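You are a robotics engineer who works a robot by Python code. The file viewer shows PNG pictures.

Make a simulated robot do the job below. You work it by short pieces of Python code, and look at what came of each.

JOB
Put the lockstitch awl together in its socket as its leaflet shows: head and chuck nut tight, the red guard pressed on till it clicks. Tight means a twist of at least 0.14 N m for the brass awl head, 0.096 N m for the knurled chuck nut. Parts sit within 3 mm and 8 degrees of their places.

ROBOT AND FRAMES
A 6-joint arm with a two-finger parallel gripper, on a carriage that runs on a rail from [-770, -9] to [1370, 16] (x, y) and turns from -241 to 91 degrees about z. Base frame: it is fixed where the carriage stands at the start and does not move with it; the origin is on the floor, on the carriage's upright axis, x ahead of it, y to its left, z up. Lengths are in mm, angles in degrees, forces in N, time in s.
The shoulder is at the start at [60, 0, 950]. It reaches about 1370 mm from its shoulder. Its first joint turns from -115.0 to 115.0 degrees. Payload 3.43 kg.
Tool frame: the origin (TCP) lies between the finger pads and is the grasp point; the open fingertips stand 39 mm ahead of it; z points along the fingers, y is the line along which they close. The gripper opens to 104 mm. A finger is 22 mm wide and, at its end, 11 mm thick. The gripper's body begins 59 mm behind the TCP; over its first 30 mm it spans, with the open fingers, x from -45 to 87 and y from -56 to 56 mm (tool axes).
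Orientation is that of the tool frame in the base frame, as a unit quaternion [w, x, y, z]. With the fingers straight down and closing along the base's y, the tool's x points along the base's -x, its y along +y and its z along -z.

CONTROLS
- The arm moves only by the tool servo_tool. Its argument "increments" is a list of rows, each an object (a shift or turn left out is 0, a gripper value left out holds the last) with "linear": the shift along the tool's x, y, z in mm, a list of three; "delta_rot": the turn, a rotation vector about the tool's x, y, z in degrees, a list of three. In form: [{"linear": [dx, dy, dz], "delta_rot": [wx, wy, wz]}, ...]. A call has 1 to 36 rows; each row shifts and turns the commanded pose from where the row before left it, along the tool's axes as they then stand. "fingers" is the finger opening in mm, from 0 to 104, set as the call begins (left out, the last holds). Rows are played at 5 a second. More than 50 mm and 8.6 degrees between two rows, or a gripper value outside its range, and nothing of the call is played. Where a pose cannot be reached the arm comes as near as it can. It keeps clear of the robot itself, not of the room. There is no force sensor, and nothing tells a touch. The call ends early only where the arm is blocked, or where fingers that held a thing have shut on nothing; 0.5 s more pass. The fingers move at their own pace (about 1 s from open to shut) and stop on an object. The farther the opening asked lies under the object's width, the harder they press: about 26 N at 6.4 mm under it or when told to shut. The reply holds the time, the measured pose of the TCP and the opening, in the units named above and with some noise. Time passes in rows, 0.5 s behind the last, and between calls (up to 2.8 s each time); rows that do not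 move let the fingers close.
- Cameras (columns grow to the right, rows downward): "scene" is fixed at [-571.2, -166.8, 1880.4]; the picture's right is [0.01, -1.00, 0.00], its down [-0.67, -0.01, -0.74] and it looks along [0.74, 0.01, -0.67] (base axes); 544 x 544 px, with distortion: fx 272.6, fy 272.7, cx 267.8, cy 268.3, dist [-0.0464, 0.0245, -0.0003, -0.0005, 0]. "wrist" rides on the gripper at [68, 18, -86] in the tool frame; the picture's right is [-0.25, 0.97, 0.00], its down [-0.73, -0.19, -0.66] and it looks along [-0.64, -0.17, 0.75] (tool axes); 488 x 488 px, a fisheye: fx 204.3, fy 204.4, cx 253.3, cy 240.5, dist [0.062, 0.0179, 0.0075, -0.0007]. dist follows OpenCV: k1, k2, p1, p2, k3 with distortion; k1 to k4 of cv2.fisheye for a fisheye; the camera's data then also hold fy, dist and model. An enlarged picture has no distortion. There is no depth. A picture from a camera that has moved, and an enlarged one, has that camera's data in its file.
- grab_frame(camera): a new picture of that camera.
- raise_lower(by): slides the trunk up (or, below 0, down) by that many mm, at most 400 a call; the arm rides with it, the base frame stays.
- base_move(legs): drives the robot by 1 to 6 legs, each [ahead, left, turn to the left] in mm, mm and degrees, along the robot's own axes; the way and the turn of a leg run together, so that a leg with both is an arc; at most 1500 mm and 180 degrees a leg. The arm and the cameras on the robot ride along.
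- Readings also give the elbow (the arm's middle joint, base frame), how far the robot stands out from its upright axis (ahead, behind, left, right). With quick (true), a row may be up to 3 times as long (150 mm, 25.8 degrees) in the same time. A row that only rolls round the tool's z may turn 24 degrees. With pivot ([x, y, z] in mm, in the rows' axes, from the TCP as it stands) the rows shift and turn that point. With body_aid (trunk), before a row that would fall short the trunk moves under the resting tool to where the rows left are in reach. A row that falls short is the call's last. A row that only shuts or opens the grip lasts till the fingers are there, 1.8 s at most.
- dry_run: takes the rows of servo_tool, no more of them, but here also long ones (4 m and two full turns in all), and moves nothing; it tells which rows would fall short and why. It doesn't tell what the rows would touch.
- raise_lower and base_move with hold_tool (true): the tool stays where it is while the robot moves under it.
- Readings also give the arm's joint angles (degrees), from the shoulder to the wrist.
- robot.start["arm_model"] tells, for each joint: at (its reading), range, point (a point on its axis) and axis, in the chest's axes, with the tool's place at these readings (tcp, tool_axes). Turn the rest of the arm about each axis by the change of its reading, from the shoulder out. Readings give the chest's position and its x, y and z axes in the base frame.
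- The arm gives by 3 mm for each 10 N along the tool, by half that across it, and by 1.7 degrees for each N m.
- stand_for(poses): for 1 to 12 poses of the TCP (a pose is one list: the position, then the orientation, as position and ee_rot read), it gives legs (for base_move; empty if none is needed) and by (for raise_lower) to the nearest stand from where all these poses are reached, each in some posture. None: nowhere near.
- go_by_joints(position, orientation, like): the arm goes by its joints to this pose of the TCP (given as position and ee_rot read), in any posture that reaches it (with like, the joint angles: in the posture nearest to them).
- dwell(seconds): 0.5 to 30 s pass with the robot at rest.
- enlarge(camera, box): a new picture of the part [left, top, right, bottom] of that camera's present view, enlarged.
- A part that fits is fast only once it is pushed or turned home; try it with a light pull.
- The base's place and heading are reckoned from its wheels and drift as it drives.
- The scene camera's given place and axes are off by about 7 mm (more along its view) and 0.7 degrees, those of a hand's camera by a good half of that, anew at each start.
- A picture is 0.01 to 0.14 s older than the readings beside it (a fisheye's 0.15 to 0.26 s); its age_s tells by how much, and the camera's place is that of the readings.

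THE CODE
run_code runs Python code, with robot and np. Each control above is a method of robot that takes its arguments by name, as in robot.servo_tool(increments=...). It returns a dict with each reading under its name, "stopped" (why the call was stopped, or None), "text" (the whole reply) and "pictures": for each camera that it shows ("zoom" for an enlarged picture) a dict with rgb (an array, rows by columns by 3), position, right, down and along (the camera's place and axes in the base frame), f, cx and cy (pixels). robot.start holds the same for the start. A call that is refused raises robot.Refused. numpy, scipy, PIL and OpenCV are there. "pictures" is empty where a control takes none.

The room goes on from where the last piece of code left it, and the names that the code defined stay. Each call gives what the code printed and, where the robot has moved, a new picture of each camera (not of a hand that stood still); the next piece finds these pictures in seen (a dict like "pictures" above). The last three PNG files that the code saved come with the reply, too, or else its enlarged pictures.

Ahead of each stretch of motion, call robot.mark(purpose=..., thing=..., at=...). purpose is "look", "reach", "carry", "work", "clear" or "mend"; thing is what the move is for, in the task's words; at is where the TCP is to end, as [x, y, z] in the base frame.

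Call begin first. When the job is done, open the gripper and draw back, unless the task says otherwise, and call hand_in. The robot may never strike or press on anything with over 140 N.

Request:
begin()

```text
The code runs in /workdir/runs/start0.
time: 0.0
position: [989.5, 32.2, 1072.5]
ee_rot: [0.0, 0.0, 1.0, 0.0]
opening: 103.8
joint angles: [-1.9, 41.4, 0.0, 73.1, 0.0, 65.5, 1.9]
elbow: [550.9, 17.6, 1436.5]
trunk travel left (down, up): [-565.0, 425.0]
robot x, y, heading: [-0.7, -1.4, 0.0]
stands out: [1601.0, 1002.0, 468.0, 247.0]
chest position: [-0.2, 0.1, 949.7]
chest axes: [[1.0, 0.0, 0.0], [0.0, 1.0, 0.0], [0.0, 0.0, 1.0]]
at 0 s; pictures: scene, wrist
```

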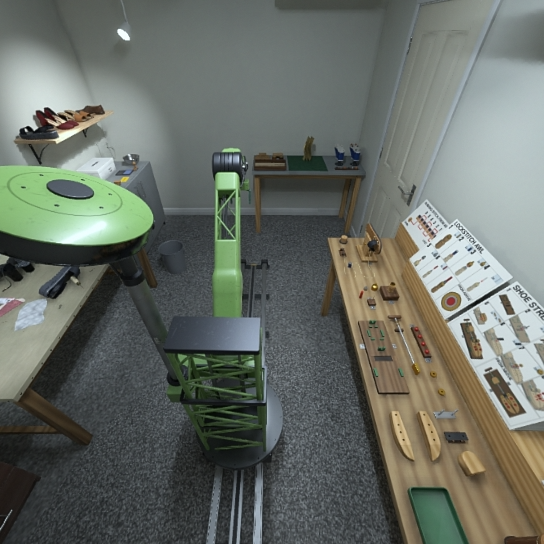

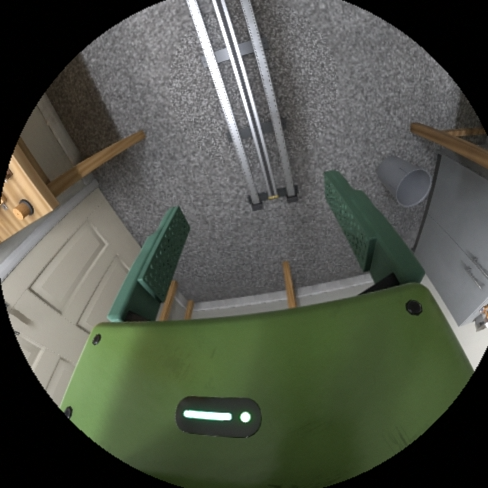

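```python
from PIL import Image
import cv2
print({k:v for k,v in robot.start.items() if k not in('pictures',)})
for k,p in robot.start['pictures'].items():
    print(k,{a:b for a,b in p.items() if a!='rgb'})
def Z(cam,box,name=None,scale=1):
    r=robot.enlarge(camera=cam,box=box)
    p=r['pictures']['zoom']
    if name:
        im=Image.fromarray(p['rgb'])
        if scale!=1: im=im.resize((int(im.width*scale),int(im.height*scale)),Image.LANCZOS)
        im.save(name)
    return p
z1=Z('scene',[405,215,515,325],'a.png',2)
z2=Z('scene',[320,215,420,315],'b.png',2)
z3=Z('scene',[340,300,450,410],'c.png',2)
print({a:b for a,b in z1.items() if a!='rgb'},z1['rgb'].shape)
```

```text
{'stopped': None, 'text': 'time: 0.0\nposition: [989.5, 32.2, 1072.5]\nee_rot: [0.0, 0.0, 1.0, 0.0]\nopening: 103.8\njoint angles: [-1.9, 41.4, 0.0, 73.1, 0.0, 65.5, 1.9]\nelbow: [550.9, 17.6, 1436.5]\ntrunk travel left (down, up): [-565.0, 425.0]\nrobot x, y, heading: [-0.7, -1.4, 0.0]\nstands out: [1601.0, 1002.0, 468.0, 247.0]\nchest position: [-0.2, 0.1, 949.7]\nchest axes: [[1.0, 0.0, 0.0], [0.0, 1.0, 0.0], [0.0, 0.0, 1.0]]', 'time': 0.0, 'position': [989.5, 32.2, 1072.5], 'ee_rot': [0.0, 0.0, 1.0, 0.0], 'opening': 103.8, 'joint angles': [-1.9, 41.4, 0.0, 73.1, 0.0, 65.5, 1.9], 'elbow': [550.9, 17.6, 1436.5], 'trunk travel left (down, up)': [-565.0, 425.0], 'robot x, y, heading': [-0.7, -1.4, 0.0], 'stands out': [1601.0, 1002.0, 468.0, 247.0], 'chest position': [-0.2, 0.1, 949.7], 'chest axes': [[1.0, 0.0, 0.0], [0.0, 1.0, 0.0], [0.0, 0.0, 1.0]], 'arm_model': {'at': [-1.94, 41.4, 0.0, 73.14, 0.0, 65.47, 1.95], 'range': [[-112.0, 112.0], [-18.0, 155.0], [0.0, 0.0], [2.0, 147.0], [-164.0, 164.0], [-115.0, 115.0], [-172.0, 172.0]], 'point': [[60.0, 0.0, -100.0], [60.0, 0.0, 0.0], [196.8, 4.6,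 155.3], [550.8, 16.6, 486.9], [703.9, 21.8, 468.0], [988.3, 31.5, 338.1], [988.3, 31.5, 268.1]], 'axis': [[0.0, 0.0, -1.0], [-0.0339, 0.9994, 0.0], [0.0, 0.0, 0.0], [-0.0339, 0.9994, 0.0], [0.9092, 0.0308, -0.4152], [-0.0339, 0.9994, 0.0], [-0.0001, -0.0001, -1.0]], 'slides': [False, False, False, False, False, False, False], 'tcp': [988.3, 31.5, 123.7], 'tool_axes': [[-1.0, 0.0, 0.0001], [0.0, 1.0, -0.0001], [-0.0001, -0.0001, -1.0]]}}
scene {'position': array([-571.2, -166.8, 1880.4]), 'right': array([ 0.0138, -0.9999,  0.    ]), 'down': array([-0.6706, -0.0093, -0.7418]), 'along': array([ 0.7417,  0.0102, -0.6706]), 'f': 272.6, 'cx': 267.8, 'cy': 268.3, 'fy': 272.7, 'dist': array([-0.0464,  0.0245, -0.0003, -0.0005,  0.    ]), 'model': 'radial', 'age_s': 0.089}
wrist {'position': array([ 920.2,   49.8, 1160. ]), 'right': array([ 2.531e-01,  9.675e-01, -4.000e-04]), 'down': array([ 0.7299, -0.1907,  0.6564]), 'along': array([ 0.6349, -0.1664, -0.7544]), 'f': 204.3, 'cx': 253.3, 'cy': 240.5, 'fy': 204.4, 'dist': array([ 0.062 ,  0.0179,  0.0075, -0.0007]), 'model': 'fisheye', 'age_s': 0.215}
{'position': array([-571.2, -166.8, 1880.4]), 'right': array([ 0.0138, -0.9999,  0.    ]), 'down': array([-0.6706, -0.0093, -0.7418]), 'along': array([ 0.7417,  0.0102, -0.6706]), 'f': 1296.2, 'cx': -659.9, 'cy': 263.2, 'age_s': 0.089} (544, 544, 3)
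at 0 s; pictures: a.png, b.png, c.png
```

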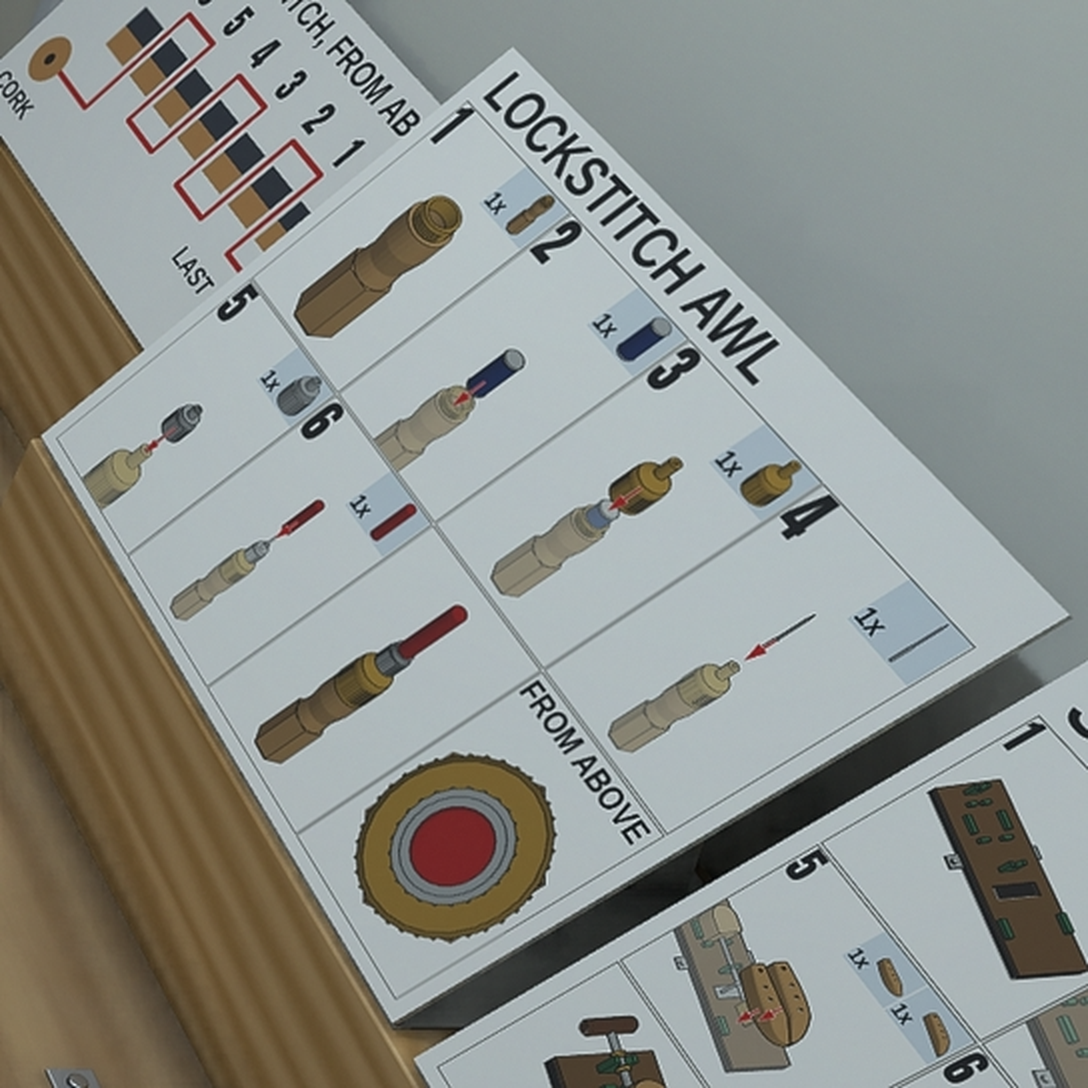

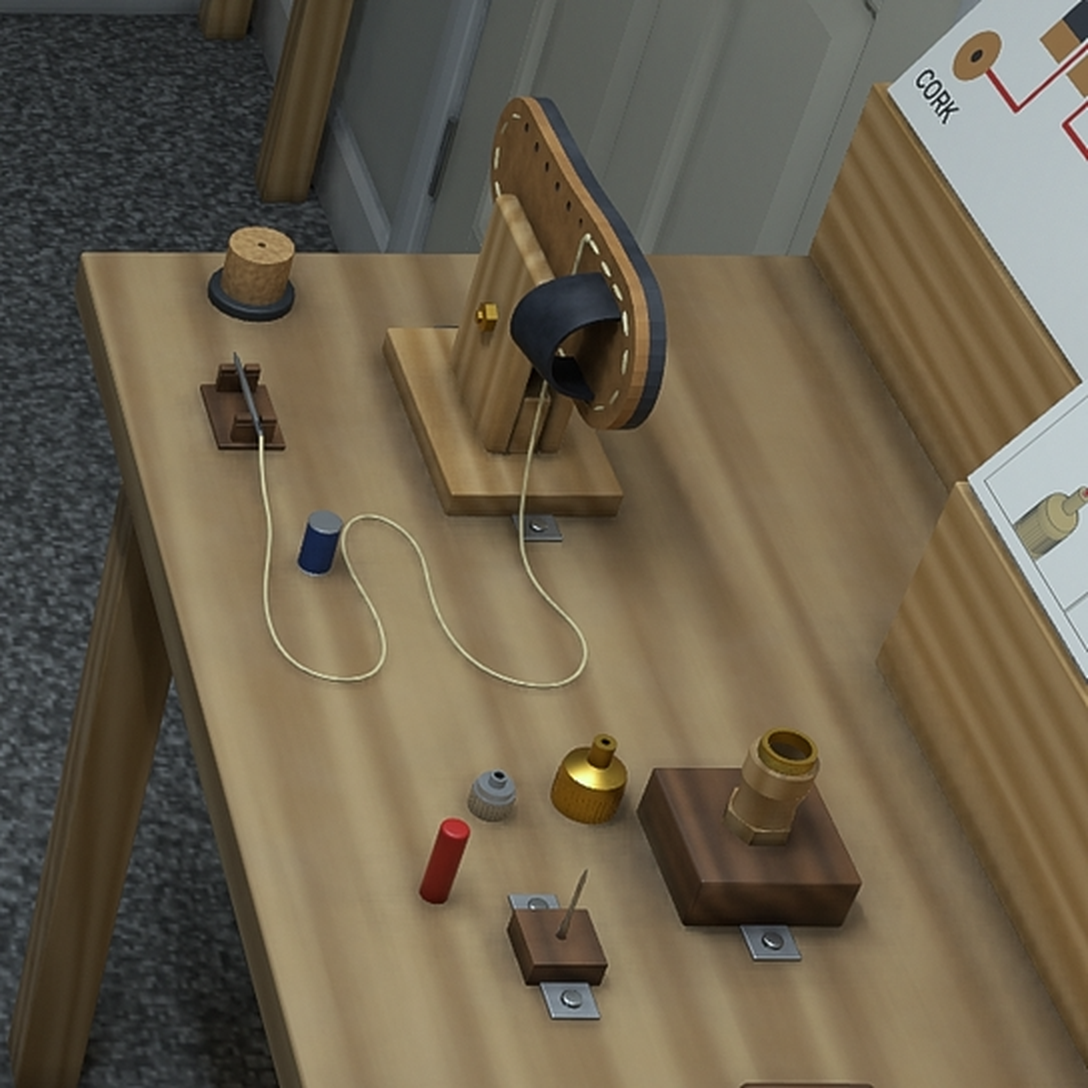

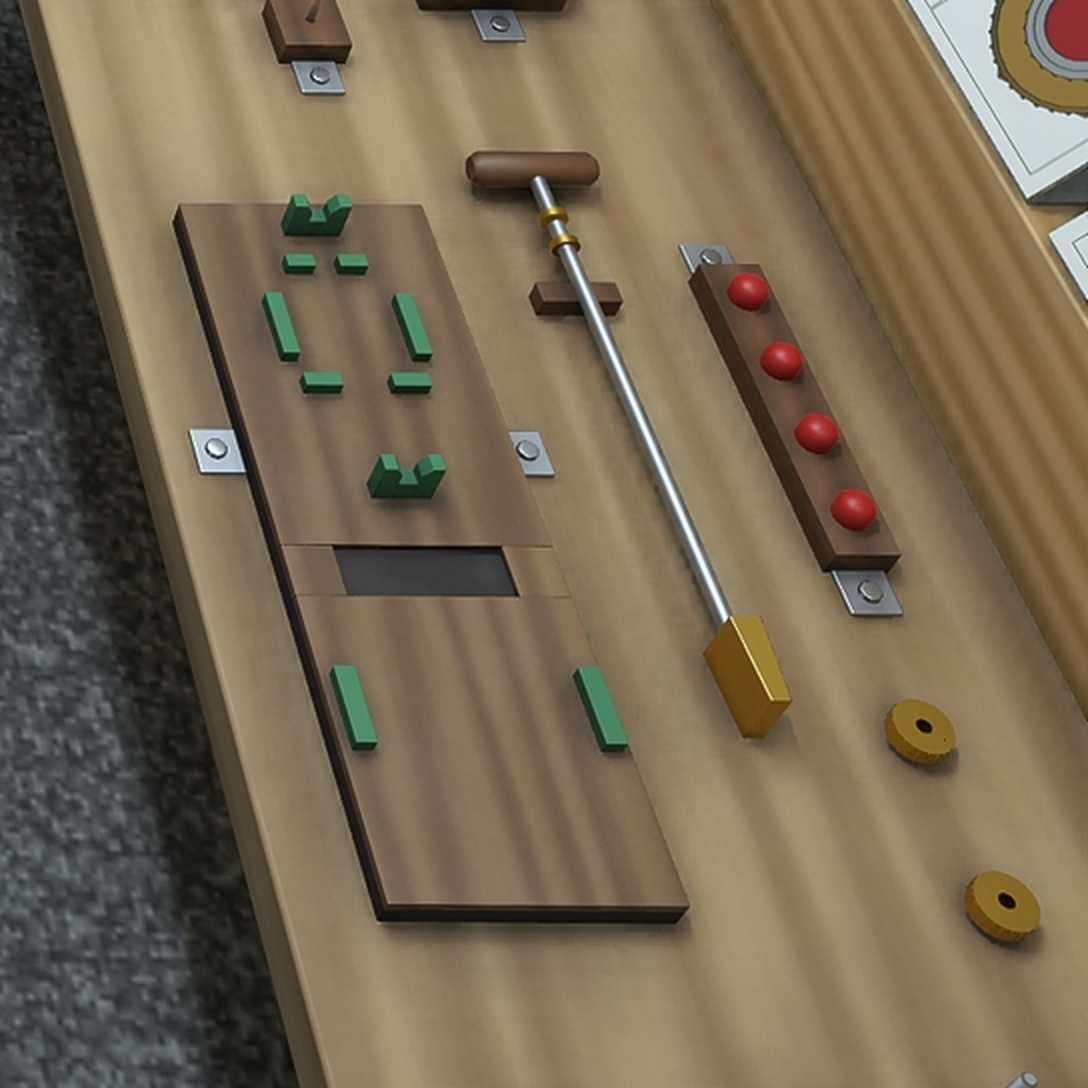

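```python
zl=Z('scene',[408,217,513,322])
za=Z('scene',[415,220,485,290],'a.png',2)
zb=Z('scene',[430,255,500,325],'b.png',2)
zc=Z('scene',[352,272,402,322],'c.png',2)
print({a:b for a,b in zc.items() if a!='rgb'})
```

```text
{'position': array([-571.2, -166.8, 1880.4]), 'right': array([ 0.0138, -0.9999,  0.    ]), 'down': array([-0.6706, -0.0093, -0.7418]), 'along': array([ 0.7417,  0.0102, -0.6706]), 'f': 2896.5, 'cx': -899.4, 'cy': -36.9, 'age_s': 0.089}
at 0 s; pictures: a.png, b.png, c.png
```

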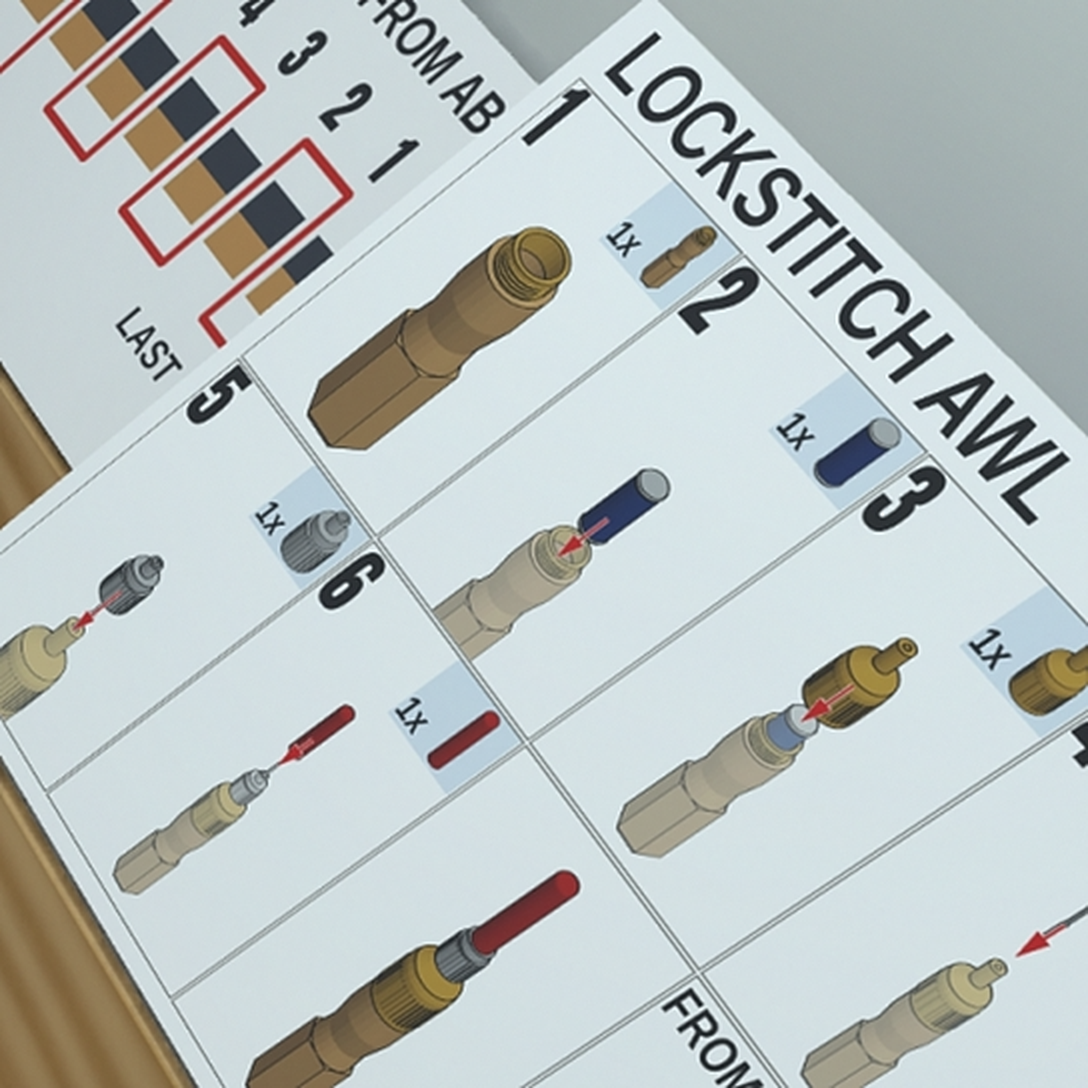

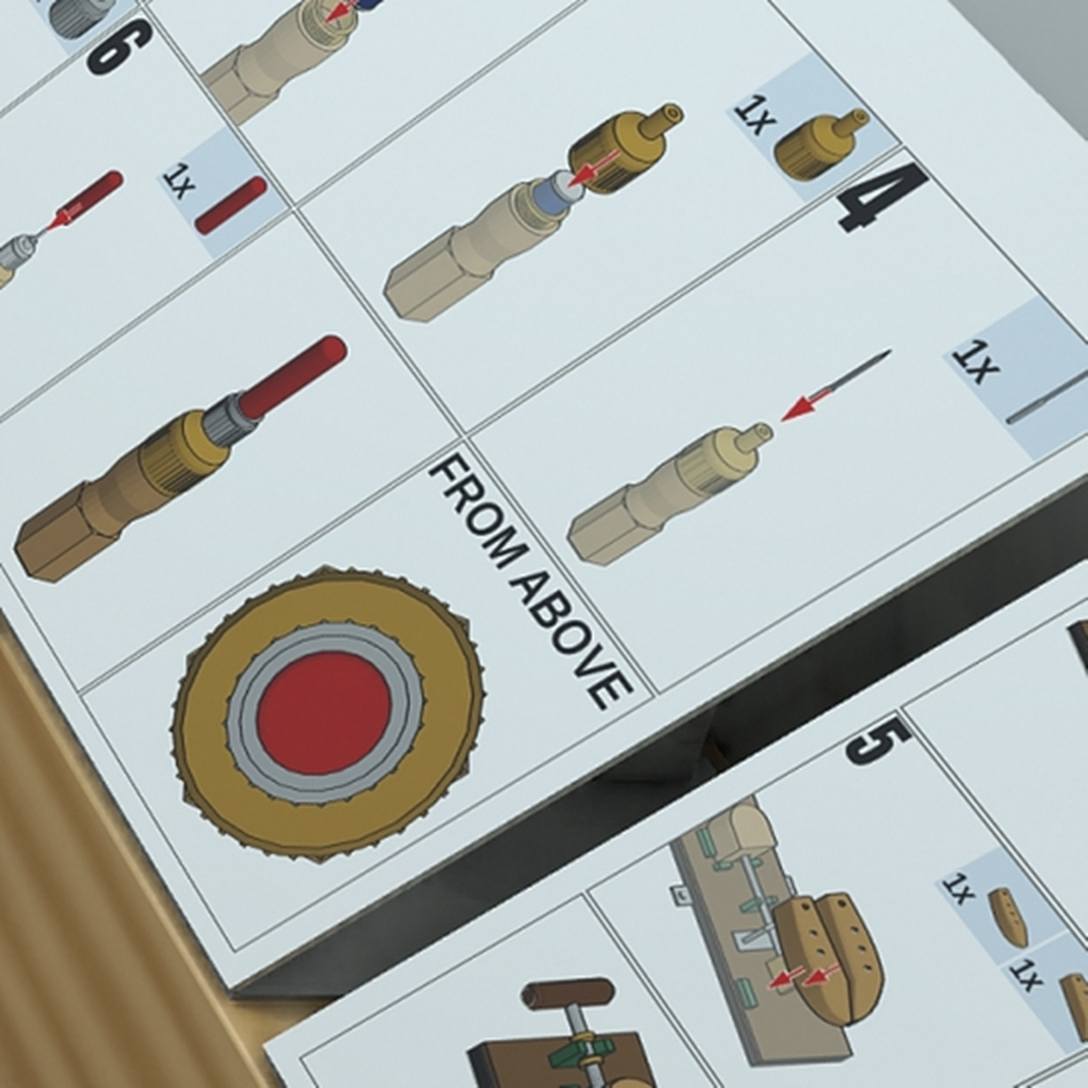

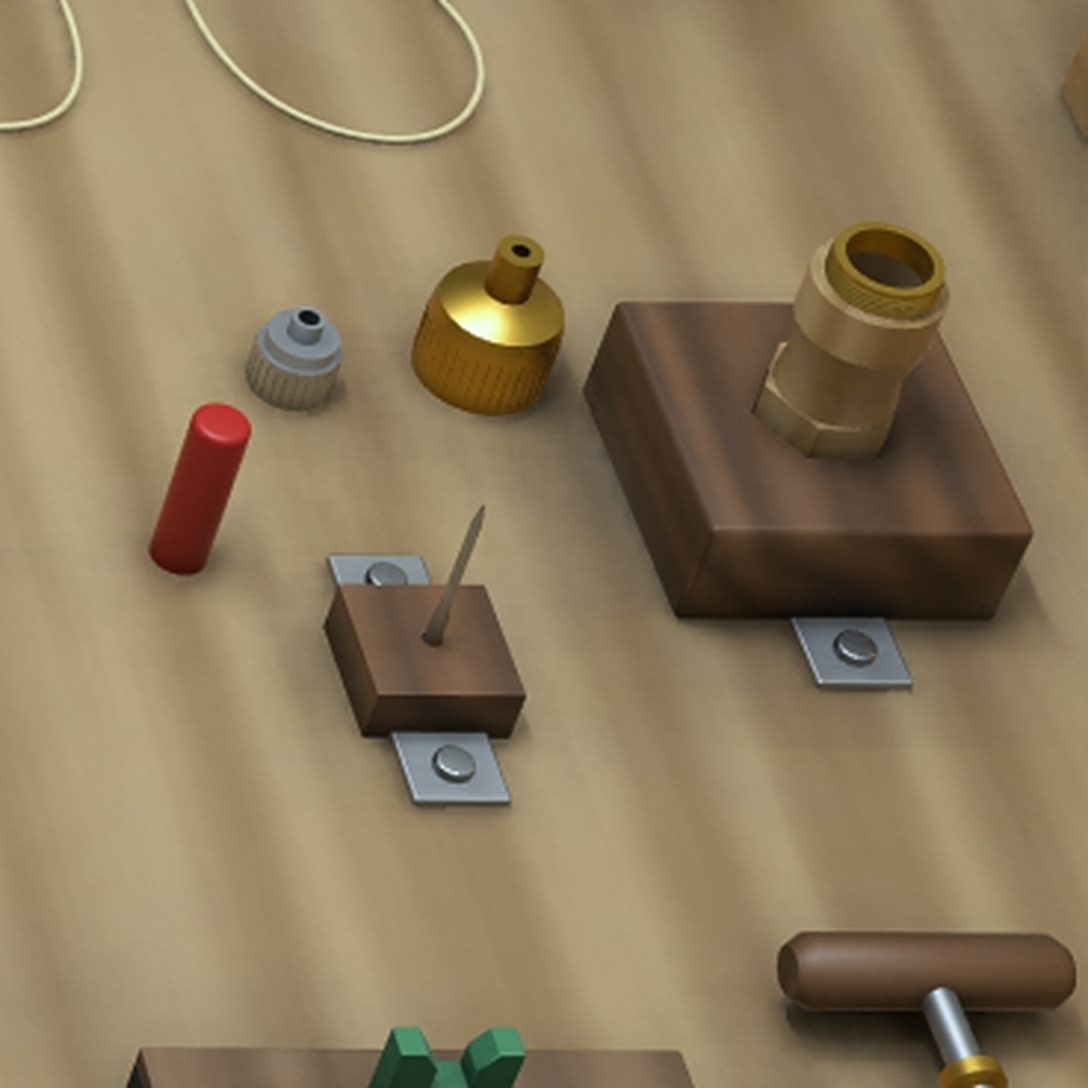

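```python
from scipy.spatial.transform import Rotation as Rot
def ray(p,u,v):
    m=p.get('model')
    fx=p['f']; fy=p.get('fy',fx)
    K=np.array([[fx,0,p['cx']],[0,fy,p['cy']],[0,0,1.]])
    pt=np.array([[[u,v]]],float)
    if m=='fisheye':
        xd=(u-p['cx'])/fx; yd=(v-p['cy'])/fy; td=np.hypot(xd,yd); th=td; k=p['dist']
        for i in range(50):
            f=th*(1+k[0]*th**2+k[1]*th**4+k[2]*th**6+k[3]*th**8)-td
            df=1+3*k[0]*th**2+5*k[1]*th**4+7*k[2]*th**6+9*k[3]*th**8
            th-=f/df
        c=np.array([np.sin(th)*xd/max(td,1e-9),np.sin(th)*yd/max(td,1e-9),np.cos(th)])
    elif m=='radial':
        x,y=cv2.undistortPoints(pt,K,np.array(p['dist']))[0,0]; c=np.array([x,y,1])
    else:
        c=np.array([(u-p['cx'])/fx,(v-p['cy'])/fy,1])
    d=c[0]*np.array(p['right'])+c[1]*np.array(p['down'])+c[2]*np.array(p['along'])
    return np.array(p['position'],float),d/np.linalg.norm(d)
def proj(p,X):
    X=np.atleast_2d(np.array(X,float))-p['position']
    c=np.stack([X@p['right'],X@p['down'],X@p['along']],1)
    m=p.get('model'); fx=p['f']; fy=p.get('fy',fx)
    if m=='fisheye':
        r=np.hypot(c[:,0],c[:,1]); th=np.arctan2(r,c[:,2]); k=p['dist']
        td=th*(1+k[0]*th**2+k[1]*th**4+k[2]*th**6+k[3]*th**8)
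        x=td*c[:,0]/r; y=td*c[:,1]/r
    else:
        x=c[:,0]/c[:,2]; y=c[:,1]/c[:,2]
        if m=='radial':
            k=p['dist']; r2=x*x+y*y; f=1+k[0]*r2+k[1]*r2**2+k[4]*r2**3
            x,y=x*f+2*k[2]*x*y+k[3]*(r2+2*x*x), y*f+k[2]*(r2+2*y*y)+2*k[3]*x*y
    return np.squeeze(np.stack([fx*x+p['cx'],fy*y+p['cy']],1))
def onz(p,u,v,z):
    o,d=ray(p,u,v); return o+d*(z-o[2])/d[2]
def tri(rays):
    A=np.zeros((3,3)); b=np.zeros(3)
    for o,d in rays:
        M=np.eye(3)-np.outer(d,d); A+=M; b+=M@o
    X=np.linalg.solve(A,b)
    return X,[round(float(np.linalg.norm(np.cross(X-o,d))),2) for o,d in rays]
np.set_printoptions(precision=2,suppress=True,linewidth=160)
zw=Z('wrist',[0,165,80,245],'a.png',2)
print({a:b for a,b in zw.items() if a!='rgb'},zw['rgb'].shape)
zs=Z('scene',[322,225,372,275],'b.png',2)
```

```text
{'position': array([ 920.2,   49.8, 1160. ]), 'right': array([ 0.25,  0.97, -0.  ]), 'down': array([ 0.73, -0.19,  0.66]), 'along': array([ 0.63, -0.17, -0.75]), 'f': 223.8, 'cx': 479.8, 'cy': 479.8, 'age_s': 0.215} (488, 488, 3)
at 0 s; pictures: a.png, b.png
```

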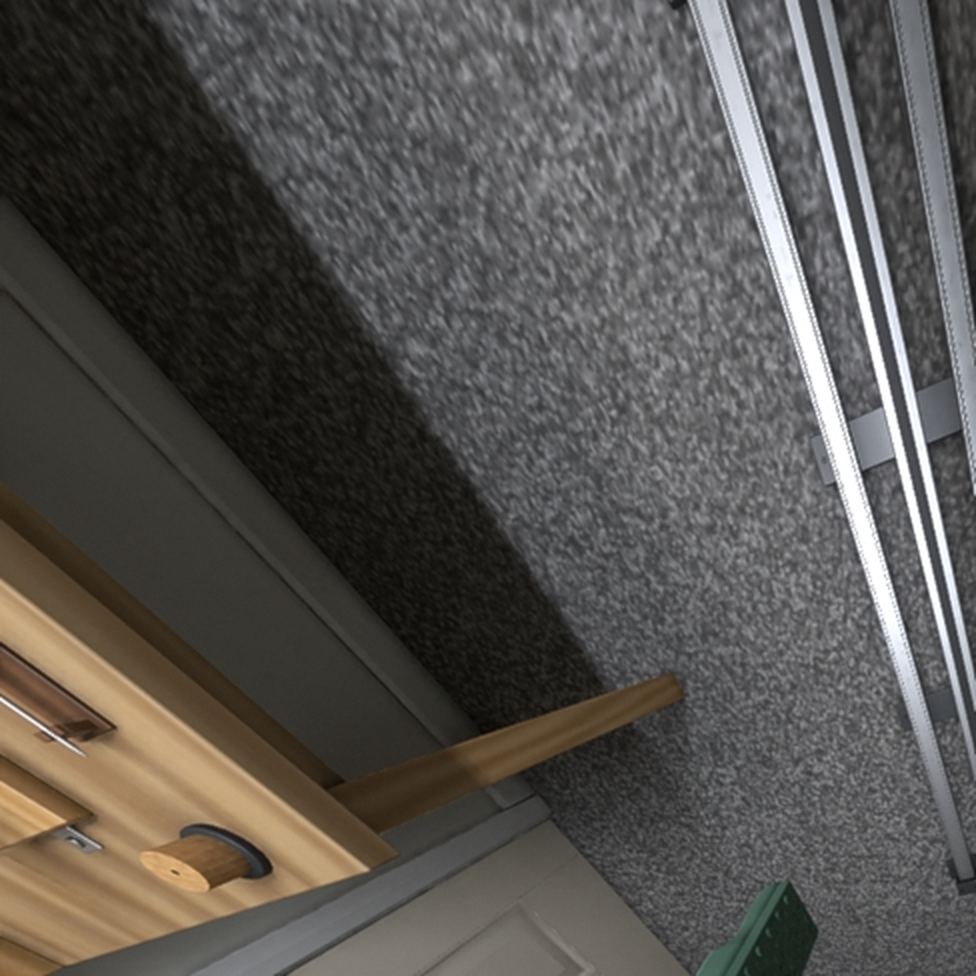

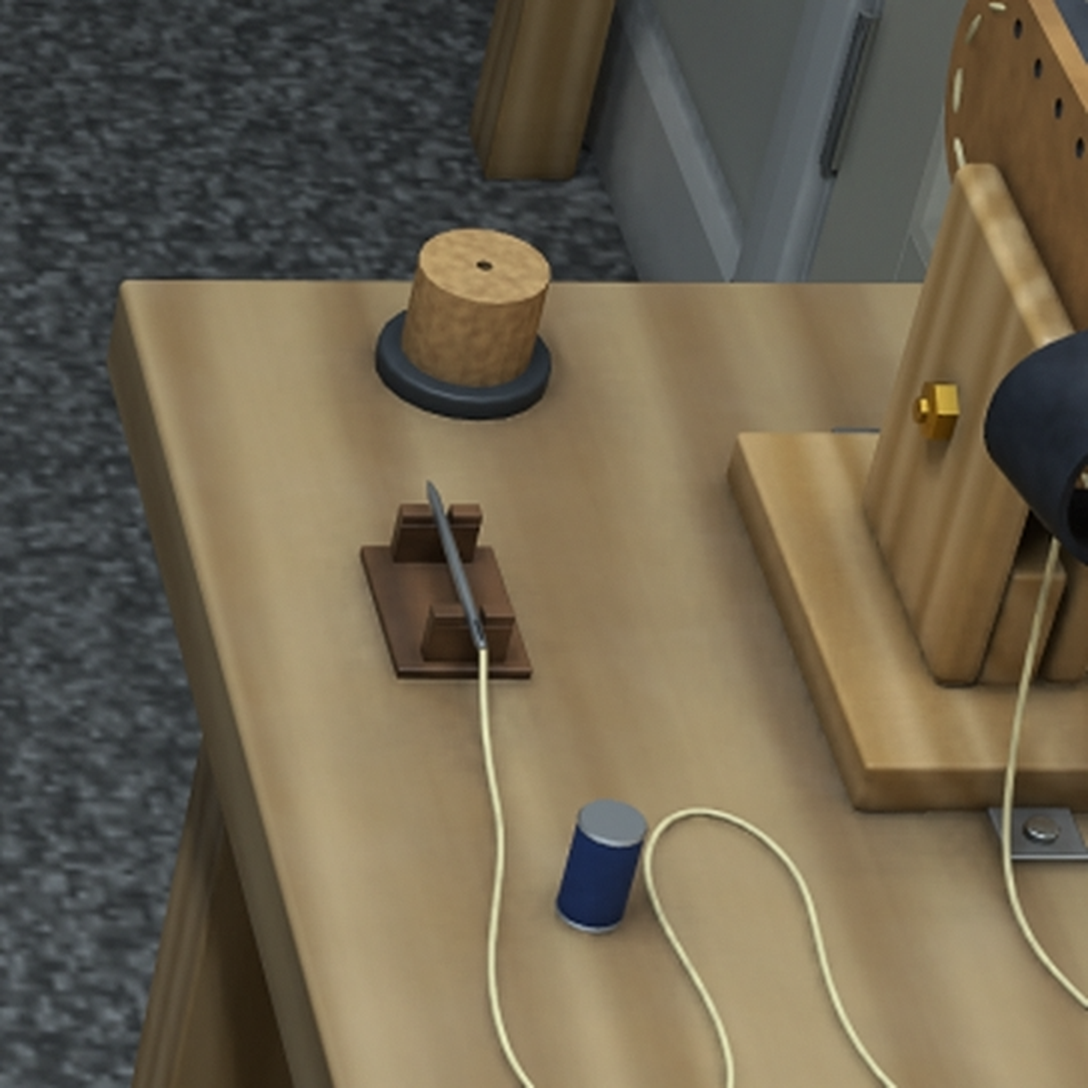

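```python
def h(u,v,s=2): return ((u+0.5)/s-0.5,(v+0.5)/s-0.5)
for n,a,b in [('cork',(176,873),(484,265)),('corner',(368,870),(124,281)),('ntip',(87,756),(430,481)),('rest',(116,727),(361,548))]:
    print(n,tri([ray(zw,*h(*a)),ray(zs,*h(*b))]))
```

```text
cork (array([ 937.97, -663.72,  811.64]), [3.62, 3.62])
corner (array([ 985.72, -564.62,  769.8 ]), [3.34, 3.34])
ntip (array([ 852.25, -634.28,  791.05]), [2.66, 2.66])
rest (array([ 841.  , -614.24,  773.18]), [2.18, 2.18])
at 0 s; pictures: none, as the robot has not moved
```

```python
ZT=770
def upright(p,base,top,zt=ZT,s=2):
    B=onz(p,*h(*base,s),zt)
    X,e=tri([(B,np.array([0,0,1.])),ray(p,*h(*top,s))])
    return B,X[2]-zt,e
def width(p,a,b,X,s=2):
    o,d1=ray(p,*h(*a,s)); o,d2=ray(p,*h(*b,s))
    a1=np.arctan2(d1[1],d1[0]);a2=np.arctan2(d2[1],d2[0])
    return abs(a1-a2)*np.linalg.norm((X-o)[:2])
B,H,e=upright(zs,(592,910),(611,822)); print('bobbin',B,H,e,width(zs,(577,820),(645,825),B))
B,H,e=upright(zc,(178,551),(220,424)); print('guard',B,H,e,width(zc,(190,420),(251,430),B))
B,H,e=upright(zc,(291,374),(309,318)); print('nut',B,H,e,width(zc,(247,368),(335,382),B))
B,H,e=upright(zc,(480,361),(521,251)); print('head',B,H,e,width(zc,(412,350),(549,372),B),width(zc,(497,248),(544,256),B))
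B,H,e=upright(zc,(679,616),(714,529)); print('sock corner',B,H,e); hs=H
print([onz(zc,*h(*q),ZT+hs) for q in [(714,529),(1032,533),(618,302)]])
B,H,e=upright(zc,(825,415),(890,257),ZT+hs); print('handle',B,H,e,width(zc,(834,250),(945,266),B),width(zc,(845,251),(934,264),B))
B,H,e=upright(zc,(363,736),(378,694)); print('nblock corner',B,H,e); hn=H
print([onz(zc,*h(*q),ZT+hn) for q in [(378,694),(525,696),(339,584)]])
B,H,e=upright(zc,(432,639),(483,506),ZT+hn); print('needle',B,H,e)
Z('scene',[364,290,382,308],'a.png',2)
Z('scene',[362,279,380,297],'b.png',2)
Z('scene',[383,278,401,296],'c.png',2)
```

```text
bobbin [ 676.52 -649.73  770.  ] 32.76069908945658 [0.62, 0.62] 18.078650259142375
guard [ 426.16 -657.87  770.  ] 47.25130420154119 [0.16, 0.16] 14.346664197305207
nut [ 488.89 -702.48  770.  ] 20.99264981199326 [0.19, 0.19] 21.68456517144391
head [ 494.31 -753.55  770.  ] 41.118822972168346 [0.11, 0.11] 33.35292538331184 11.27966947490039
sock corner [ 405.96 -779.17  770.  ] 32.35815112102398 [0.28, 0.28]
[array([ 406.26, -778.69,  802.36]), array([ 406.02, -857.36,  802.36]), array([ 484.87, -778.03,  802.36])]
handle [ 445.52 -818.77  802.36] 56.42598582337553 [0.52, 0.52] 24.38677231915784 19.568303578973204
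nblock corner [ 365.56 -689.06  770.  ] 15.772420012155976 [0.13, 0.13]
[array([ 365.69, -688.84,  785.77]), array([ 365.55, -724.78,  785.77]), array([ 401.51, -688.56,  785.77])]
needle [ 383.69 -706.93  785.77] 48.76552071752337 [0.11, 0.11]
at 0 s; pictures: a.png, b.png, c.png
```

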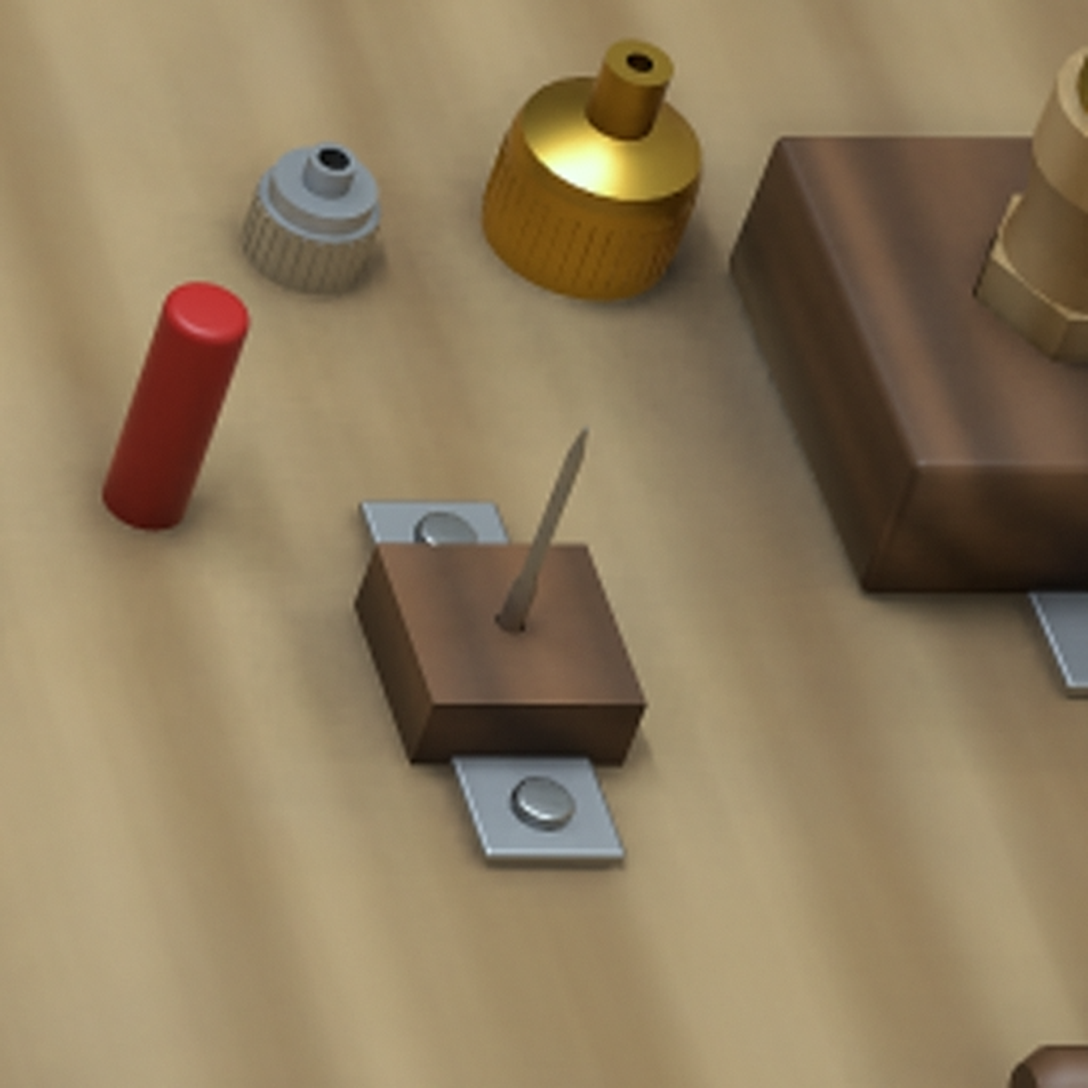

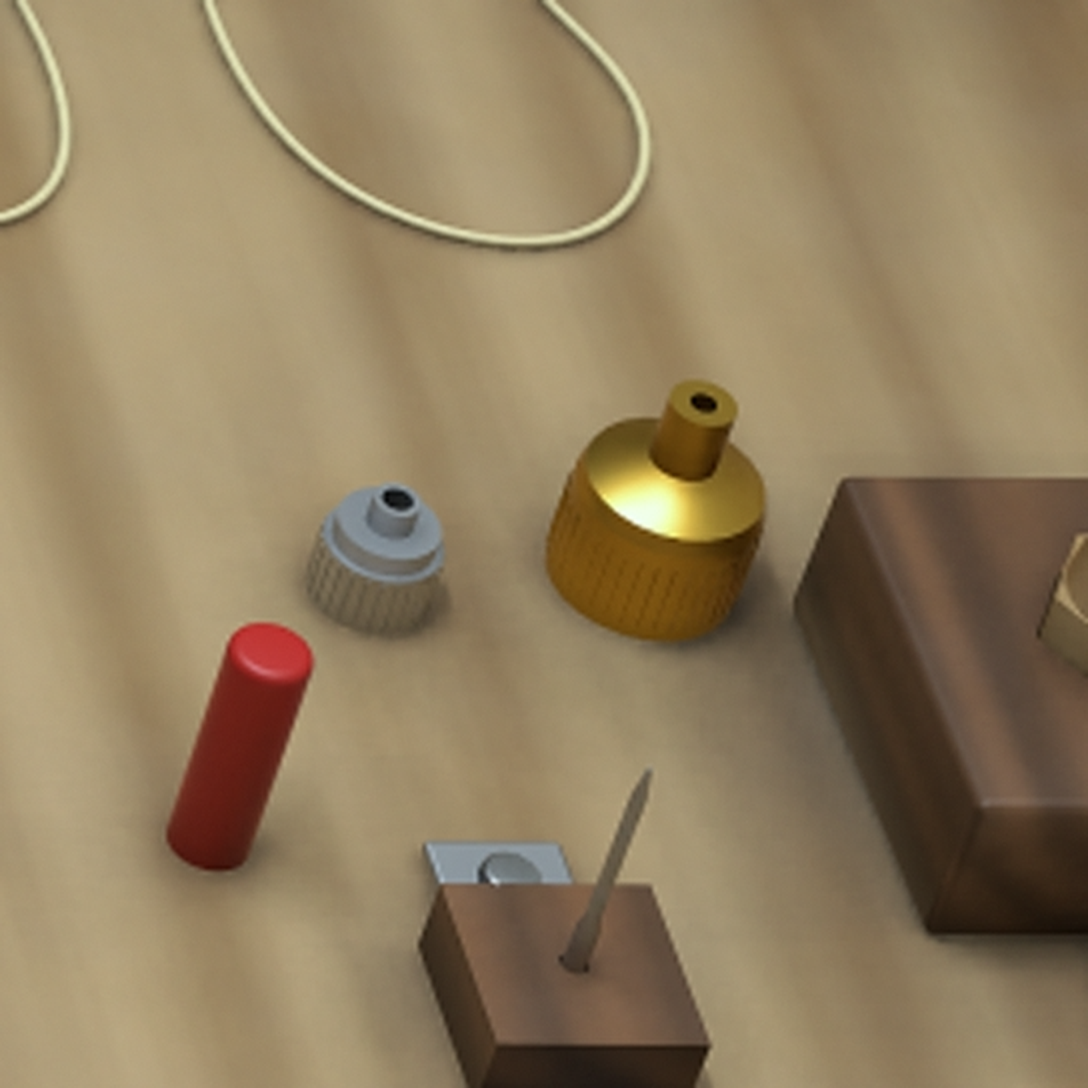

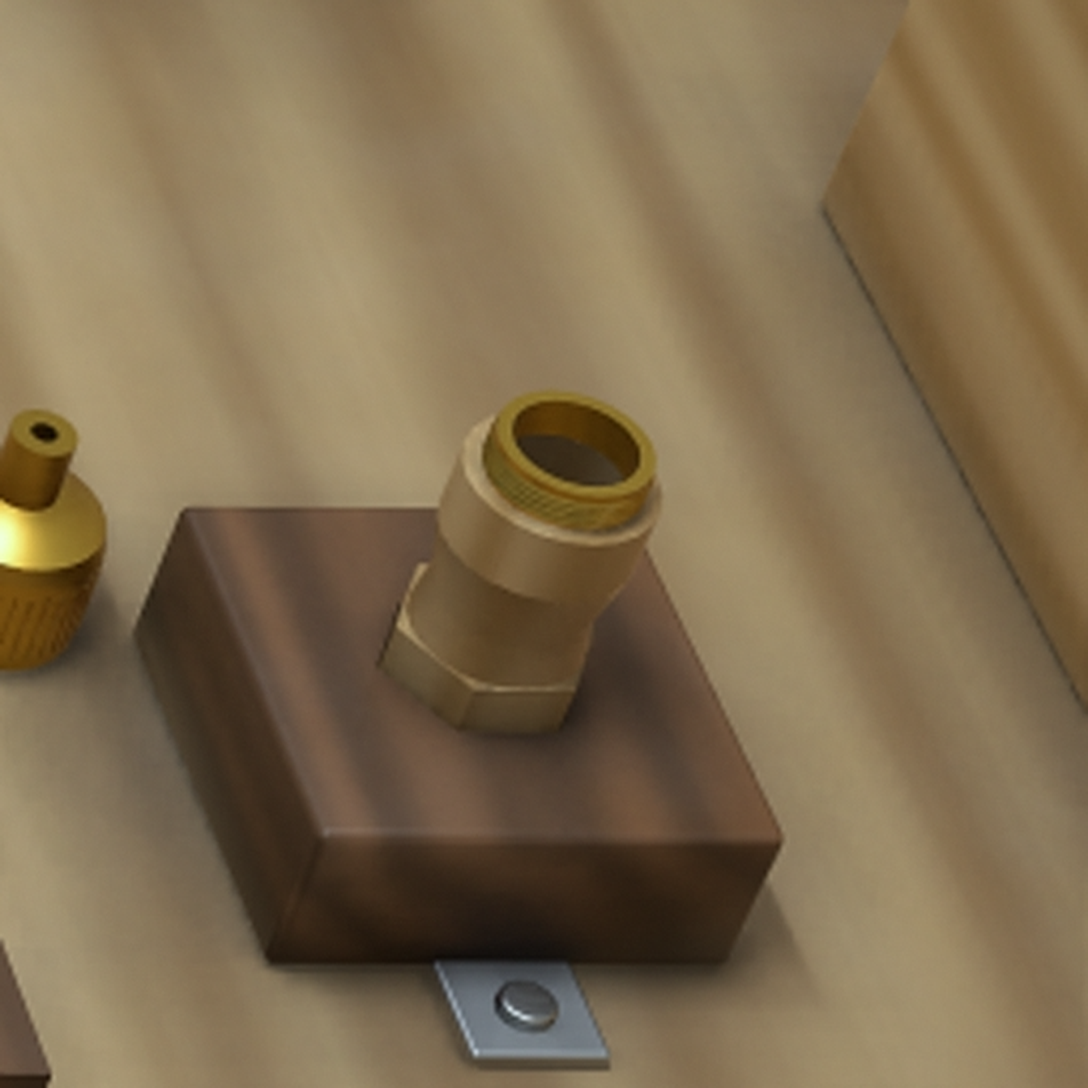

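```python
r=robot.grab_frame(camera='wrist')
print(r.keys(), r['text'])
P=[];
for i in range(6):
    r=robot.grab_frame(camera='wrist'); p=r['pictures']['wrist']
    print(r.get('time'),r.get('position'),r.get('ee_rot'),p['position'],np.round(p['right'],4).tolist(),np.round(p['along'],4).tolist())
f1=Z('wrist',[110,195,220,305],'a.png',2)
f2=Z('wrist',[300,160,420,280],'b.png',2)
print({a:b for a,b in f1.items() if a!='rgb'},{a:b for a,b in f2.items() if a!='rgb'})
B,H,e=upright(z2,(877,663),(955,485)); print('stand',B,H,e)
# leaflet top corner in the plane x=B[0]
o,d=ray(z1,*h(513,47)); print(o+d*(B[0]-o[0])/d[0])
```

```text
dict_keys(['stopped', 'text', 'taken', 'pictures']) taken
None None None [ 920.2   49.8 1160. ] [0.2531, 0.9675, -0.0004] [0.6349, -0.1664, -0.7544]
None None None [ 920.2   49.8 1160. ] [0.2531, 0.9675, -0.0004] [0.6349, -0.1664, -0.7544]
None None None [ 920.2   49.8 1160. ] [0.2531, 0.9675, -0.0004] [0.6349, -0.1664, -0.7544]
None None None [ 920.2   49.8 1160. ] [0.2531, 0.9675, -0.0004] [0.6349, -0.1664, -0.7544]
None None None [ 920.2   49.8 1160. ] [0.2531, 0.9675, -0.0004] [0.6349, -0.1664, -0.7544]
None None None [ 920.2   49.8 1160. ] [0.2531, 0.9675, -0.0004] [0.6349, -0.1664, -0.7544]
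{'position': array([ 920.2,   49.8, 1160. ]), 'right': array([ 0.25,  0.97, -0.  ]), 'down': array([ 0.73, -0.19,  0.66]), 'along': array([ 0.63, -0.17, -0.75]), 'f': 731.0, 'cx': 607.9, 'cy': 202.1, 'age_s': 0.215} {'position': array([ 920.2,   49.8, 1160. ]), 'right': array([ 0.25,  0.97, -0.  ]), 'down': array([ 0.73, -0.19,  0.66]), 'along': array([ 0.63, -0.17, -0.75]), 'f': 605.1, 'cx': -140.7, 'cy': 323.9, 'age_s': 0.215}
stand [ 599.37 -943.17  770.  ] 128.10040144577613 [0.77, 0.77]
[  599.37 -1095.68  1167.46]
at 0 s; pictures: a.png, b.png
```

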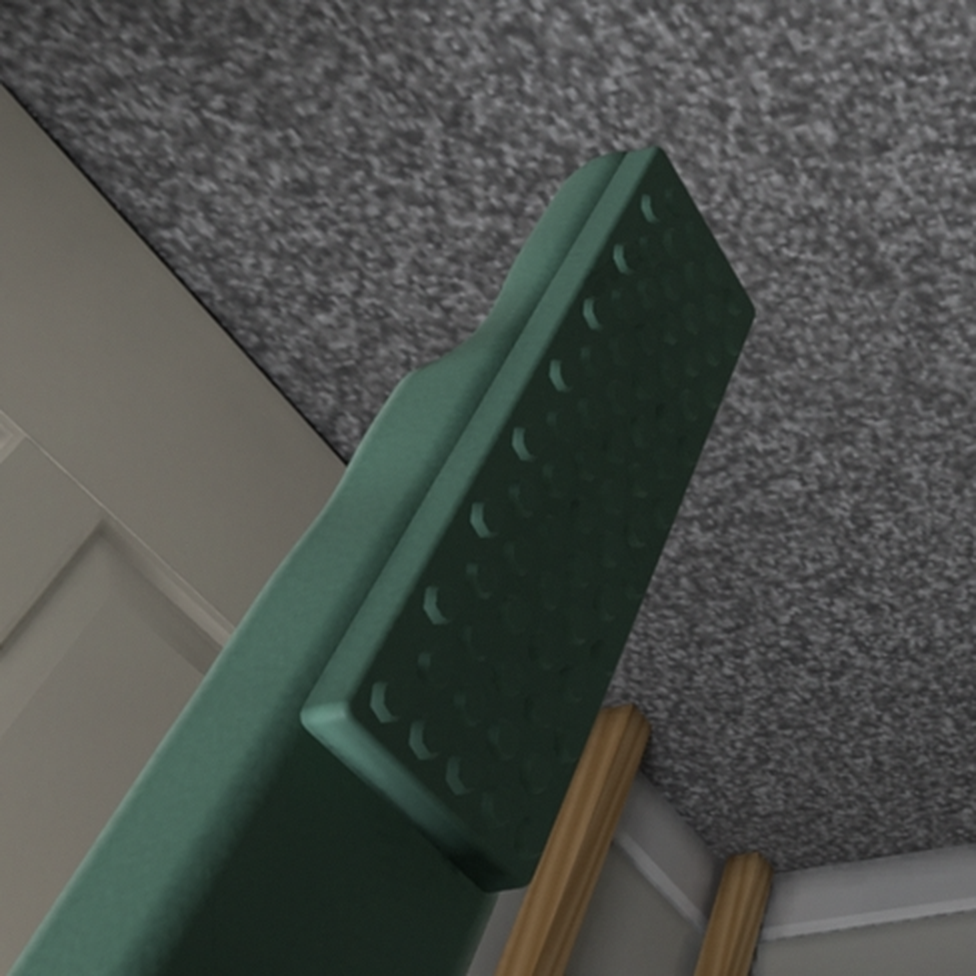

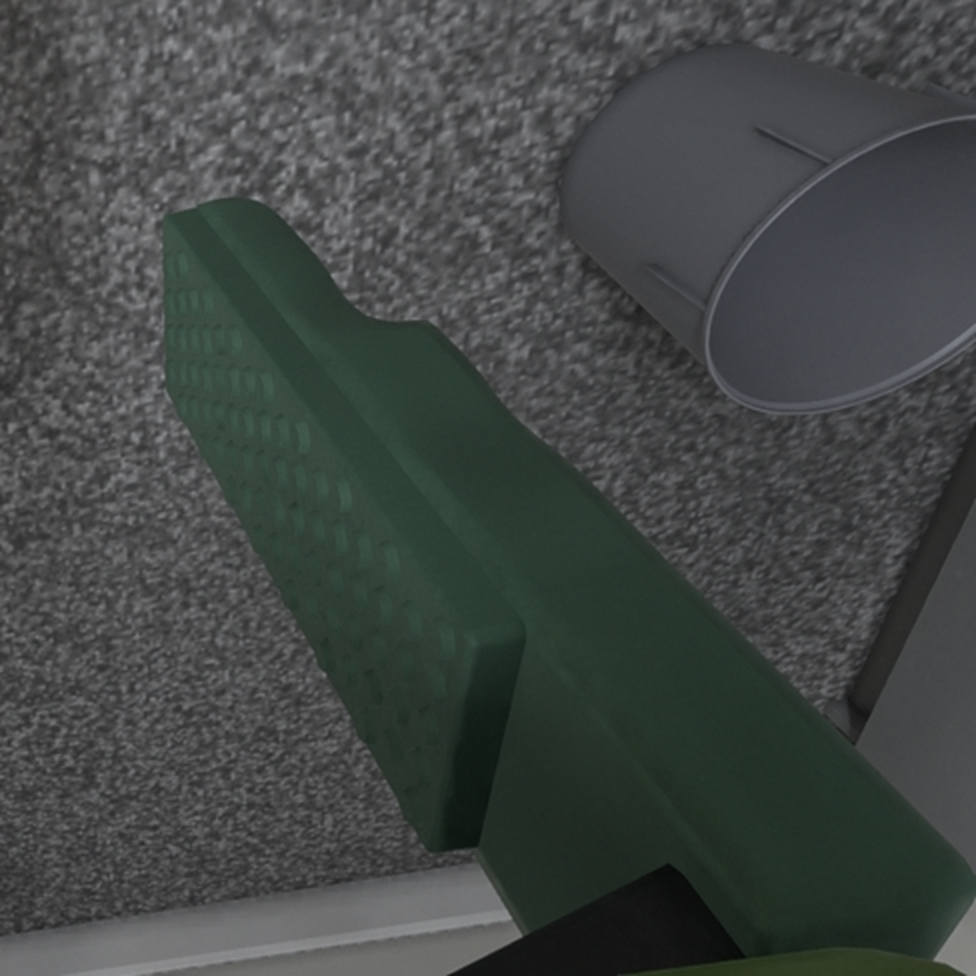

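```python
am=robot.start['arm_model']
p0=robot.start['pictures']['wrist']
def camR(p):
    M=np.stack([p['right'],p['down'],p['along']],1); U,S,Vt=np.linalg.svd(M); return U@Vt
R0=np.array(am['tool_axes']).T; U,S,Vt=np.linalg.svd(R0); R0=U@Vt
T0=np.array(am['tcp'])+[0,0,950]
Rm=R0.T@camR(p0); tm=R0.T@(p0['position']-T0)
print(tm,Rm)
def toolpose(p):
    R=camR(p)@Rm.T; return p['position']-R@tm,R
def tray(p,u,v,Rc=None,tc=None):
    o,d=ray(p,u,v); c=camR(p).T@d
    return (tm if tc is None else tc),(Rm if Rc is None else Rc)@c
for p,y,pts in [(f1,-52,[(659,147),(757,313),(347,712)]),(f2,52,[(164,214),(166,385),(474,632),(430,850)])]:
    for q in pts:
        o,d=tray(p,*h(*q)); print(y,q,o+d*(y-o[1])/d[1])
```

```text
[ 68.11  18.29 -86.3 ] [[-0.25 -0.73 -0.64]
 [ 0.97 -0.19 -0.17]
 [ 0.   -0.66  0.75]]
-52 (659, 147) [ 10.66 -52.    35.64]
-52 (757, 313) [-10.06 -52.    35.7 ]
-52 (347, 712) [ 10.75 -52.   -30.88]
52 (164, 214) [ 7.17 52.   43.15]
52 (166, 385) [-14.5   52.    43.82]
52 (474, 632) [  8.09  52.   -27.78]
52 (430, 850) [-14.32  52.   -27.56]
at 0 s; pictures: none, as the robot has not moved
```

```python
# leaflet plane from its four corners (a parallelogram)
cs=[(513,47),(1070,615),(393,1025),(40,436)]
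ds=[ray(z1,*h(*c))[1] for c in cs]; o=z1['position']
A=np.stack([ds[0],-ds[1],ds[2],-ds[3]],1); lam=np.linalg.svd(A)[2][-1]; lam=lam/lam[0]*np.linalg.norm(np.array([599.37,-1095.68,1167.46])-o)
C=[o+l*d for l,d in zip(lam,ds)]; print(C)
ex=C[1]-C[0]; ey=C[3]-C[0]; W=np.linalg.norm(ex); Hh=np.linalg.norm(ey); print(W,Hh,ex@ey/W/Hh)
sc0=robot.start['pictures']['scene']
def rect(u0,v0,u1,v1,res=5):
    us=np.linspace(u0,u1,int((u1-u0)*W*res)); vs=np.linspace(v0,v1,int((v1-v0)*Hh*res))
    X=C[0]+us[None,:,None]*ex+vs[:,None,None]*ey
    q=proj(sc0,X.reshape(-1,3)); lo=q.min(0)-2; hi=q.max(0)+2; c=(lo+hi)/2; r=(hi-lo).max()/2
    p=Z('scene',[int(c[0]-r),int(c[1]-r),int(c[0]+r)+1,int(c[1]+r)+1])
    q=proj(p,X.reshape(-1,3)).reshape(len(vs),len(us),2).astype(np.float32)
    return cv2.remap(p['rgb'],q[...,0],q[...,1],cv2.INTER_CUBIC)
top=np.hstack([rect(0.02+0.24*i,0.11,0.26+0.24*i,0.55) for i in range(4)])
bot=np.hstack([rect(0.02+0.24*i,0.54,0.26+0.24*i,0.98) for i in range(4)])
Image.fromarray(top).save('a.png');Image.fromarray(bot).save('b.png');print(top.shape)
```

```text
[array([  599.37, -1095.68,  1167.46]), array([  177.32, -1099.53,  1168.52]), array([ 171.34, -945.23,  909.64]), array([ 593.39, -941.38,  908.58])]
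422.07053705199564 301.4400274542335 0.01300835497843327
(663, 2024, 3)
at 0 s; pictures: none, as the robot has not moved
```

```python
Image.fromarray(top[:,:1012]).save('l1.png');Image.fromarray(top[:,1012:]).save('l2.png');Image.fromarray(bot[:,:1518]).save('l3.png')
```

```text
at 0 s; pictures: l1.png, l2.png, l3.png
```

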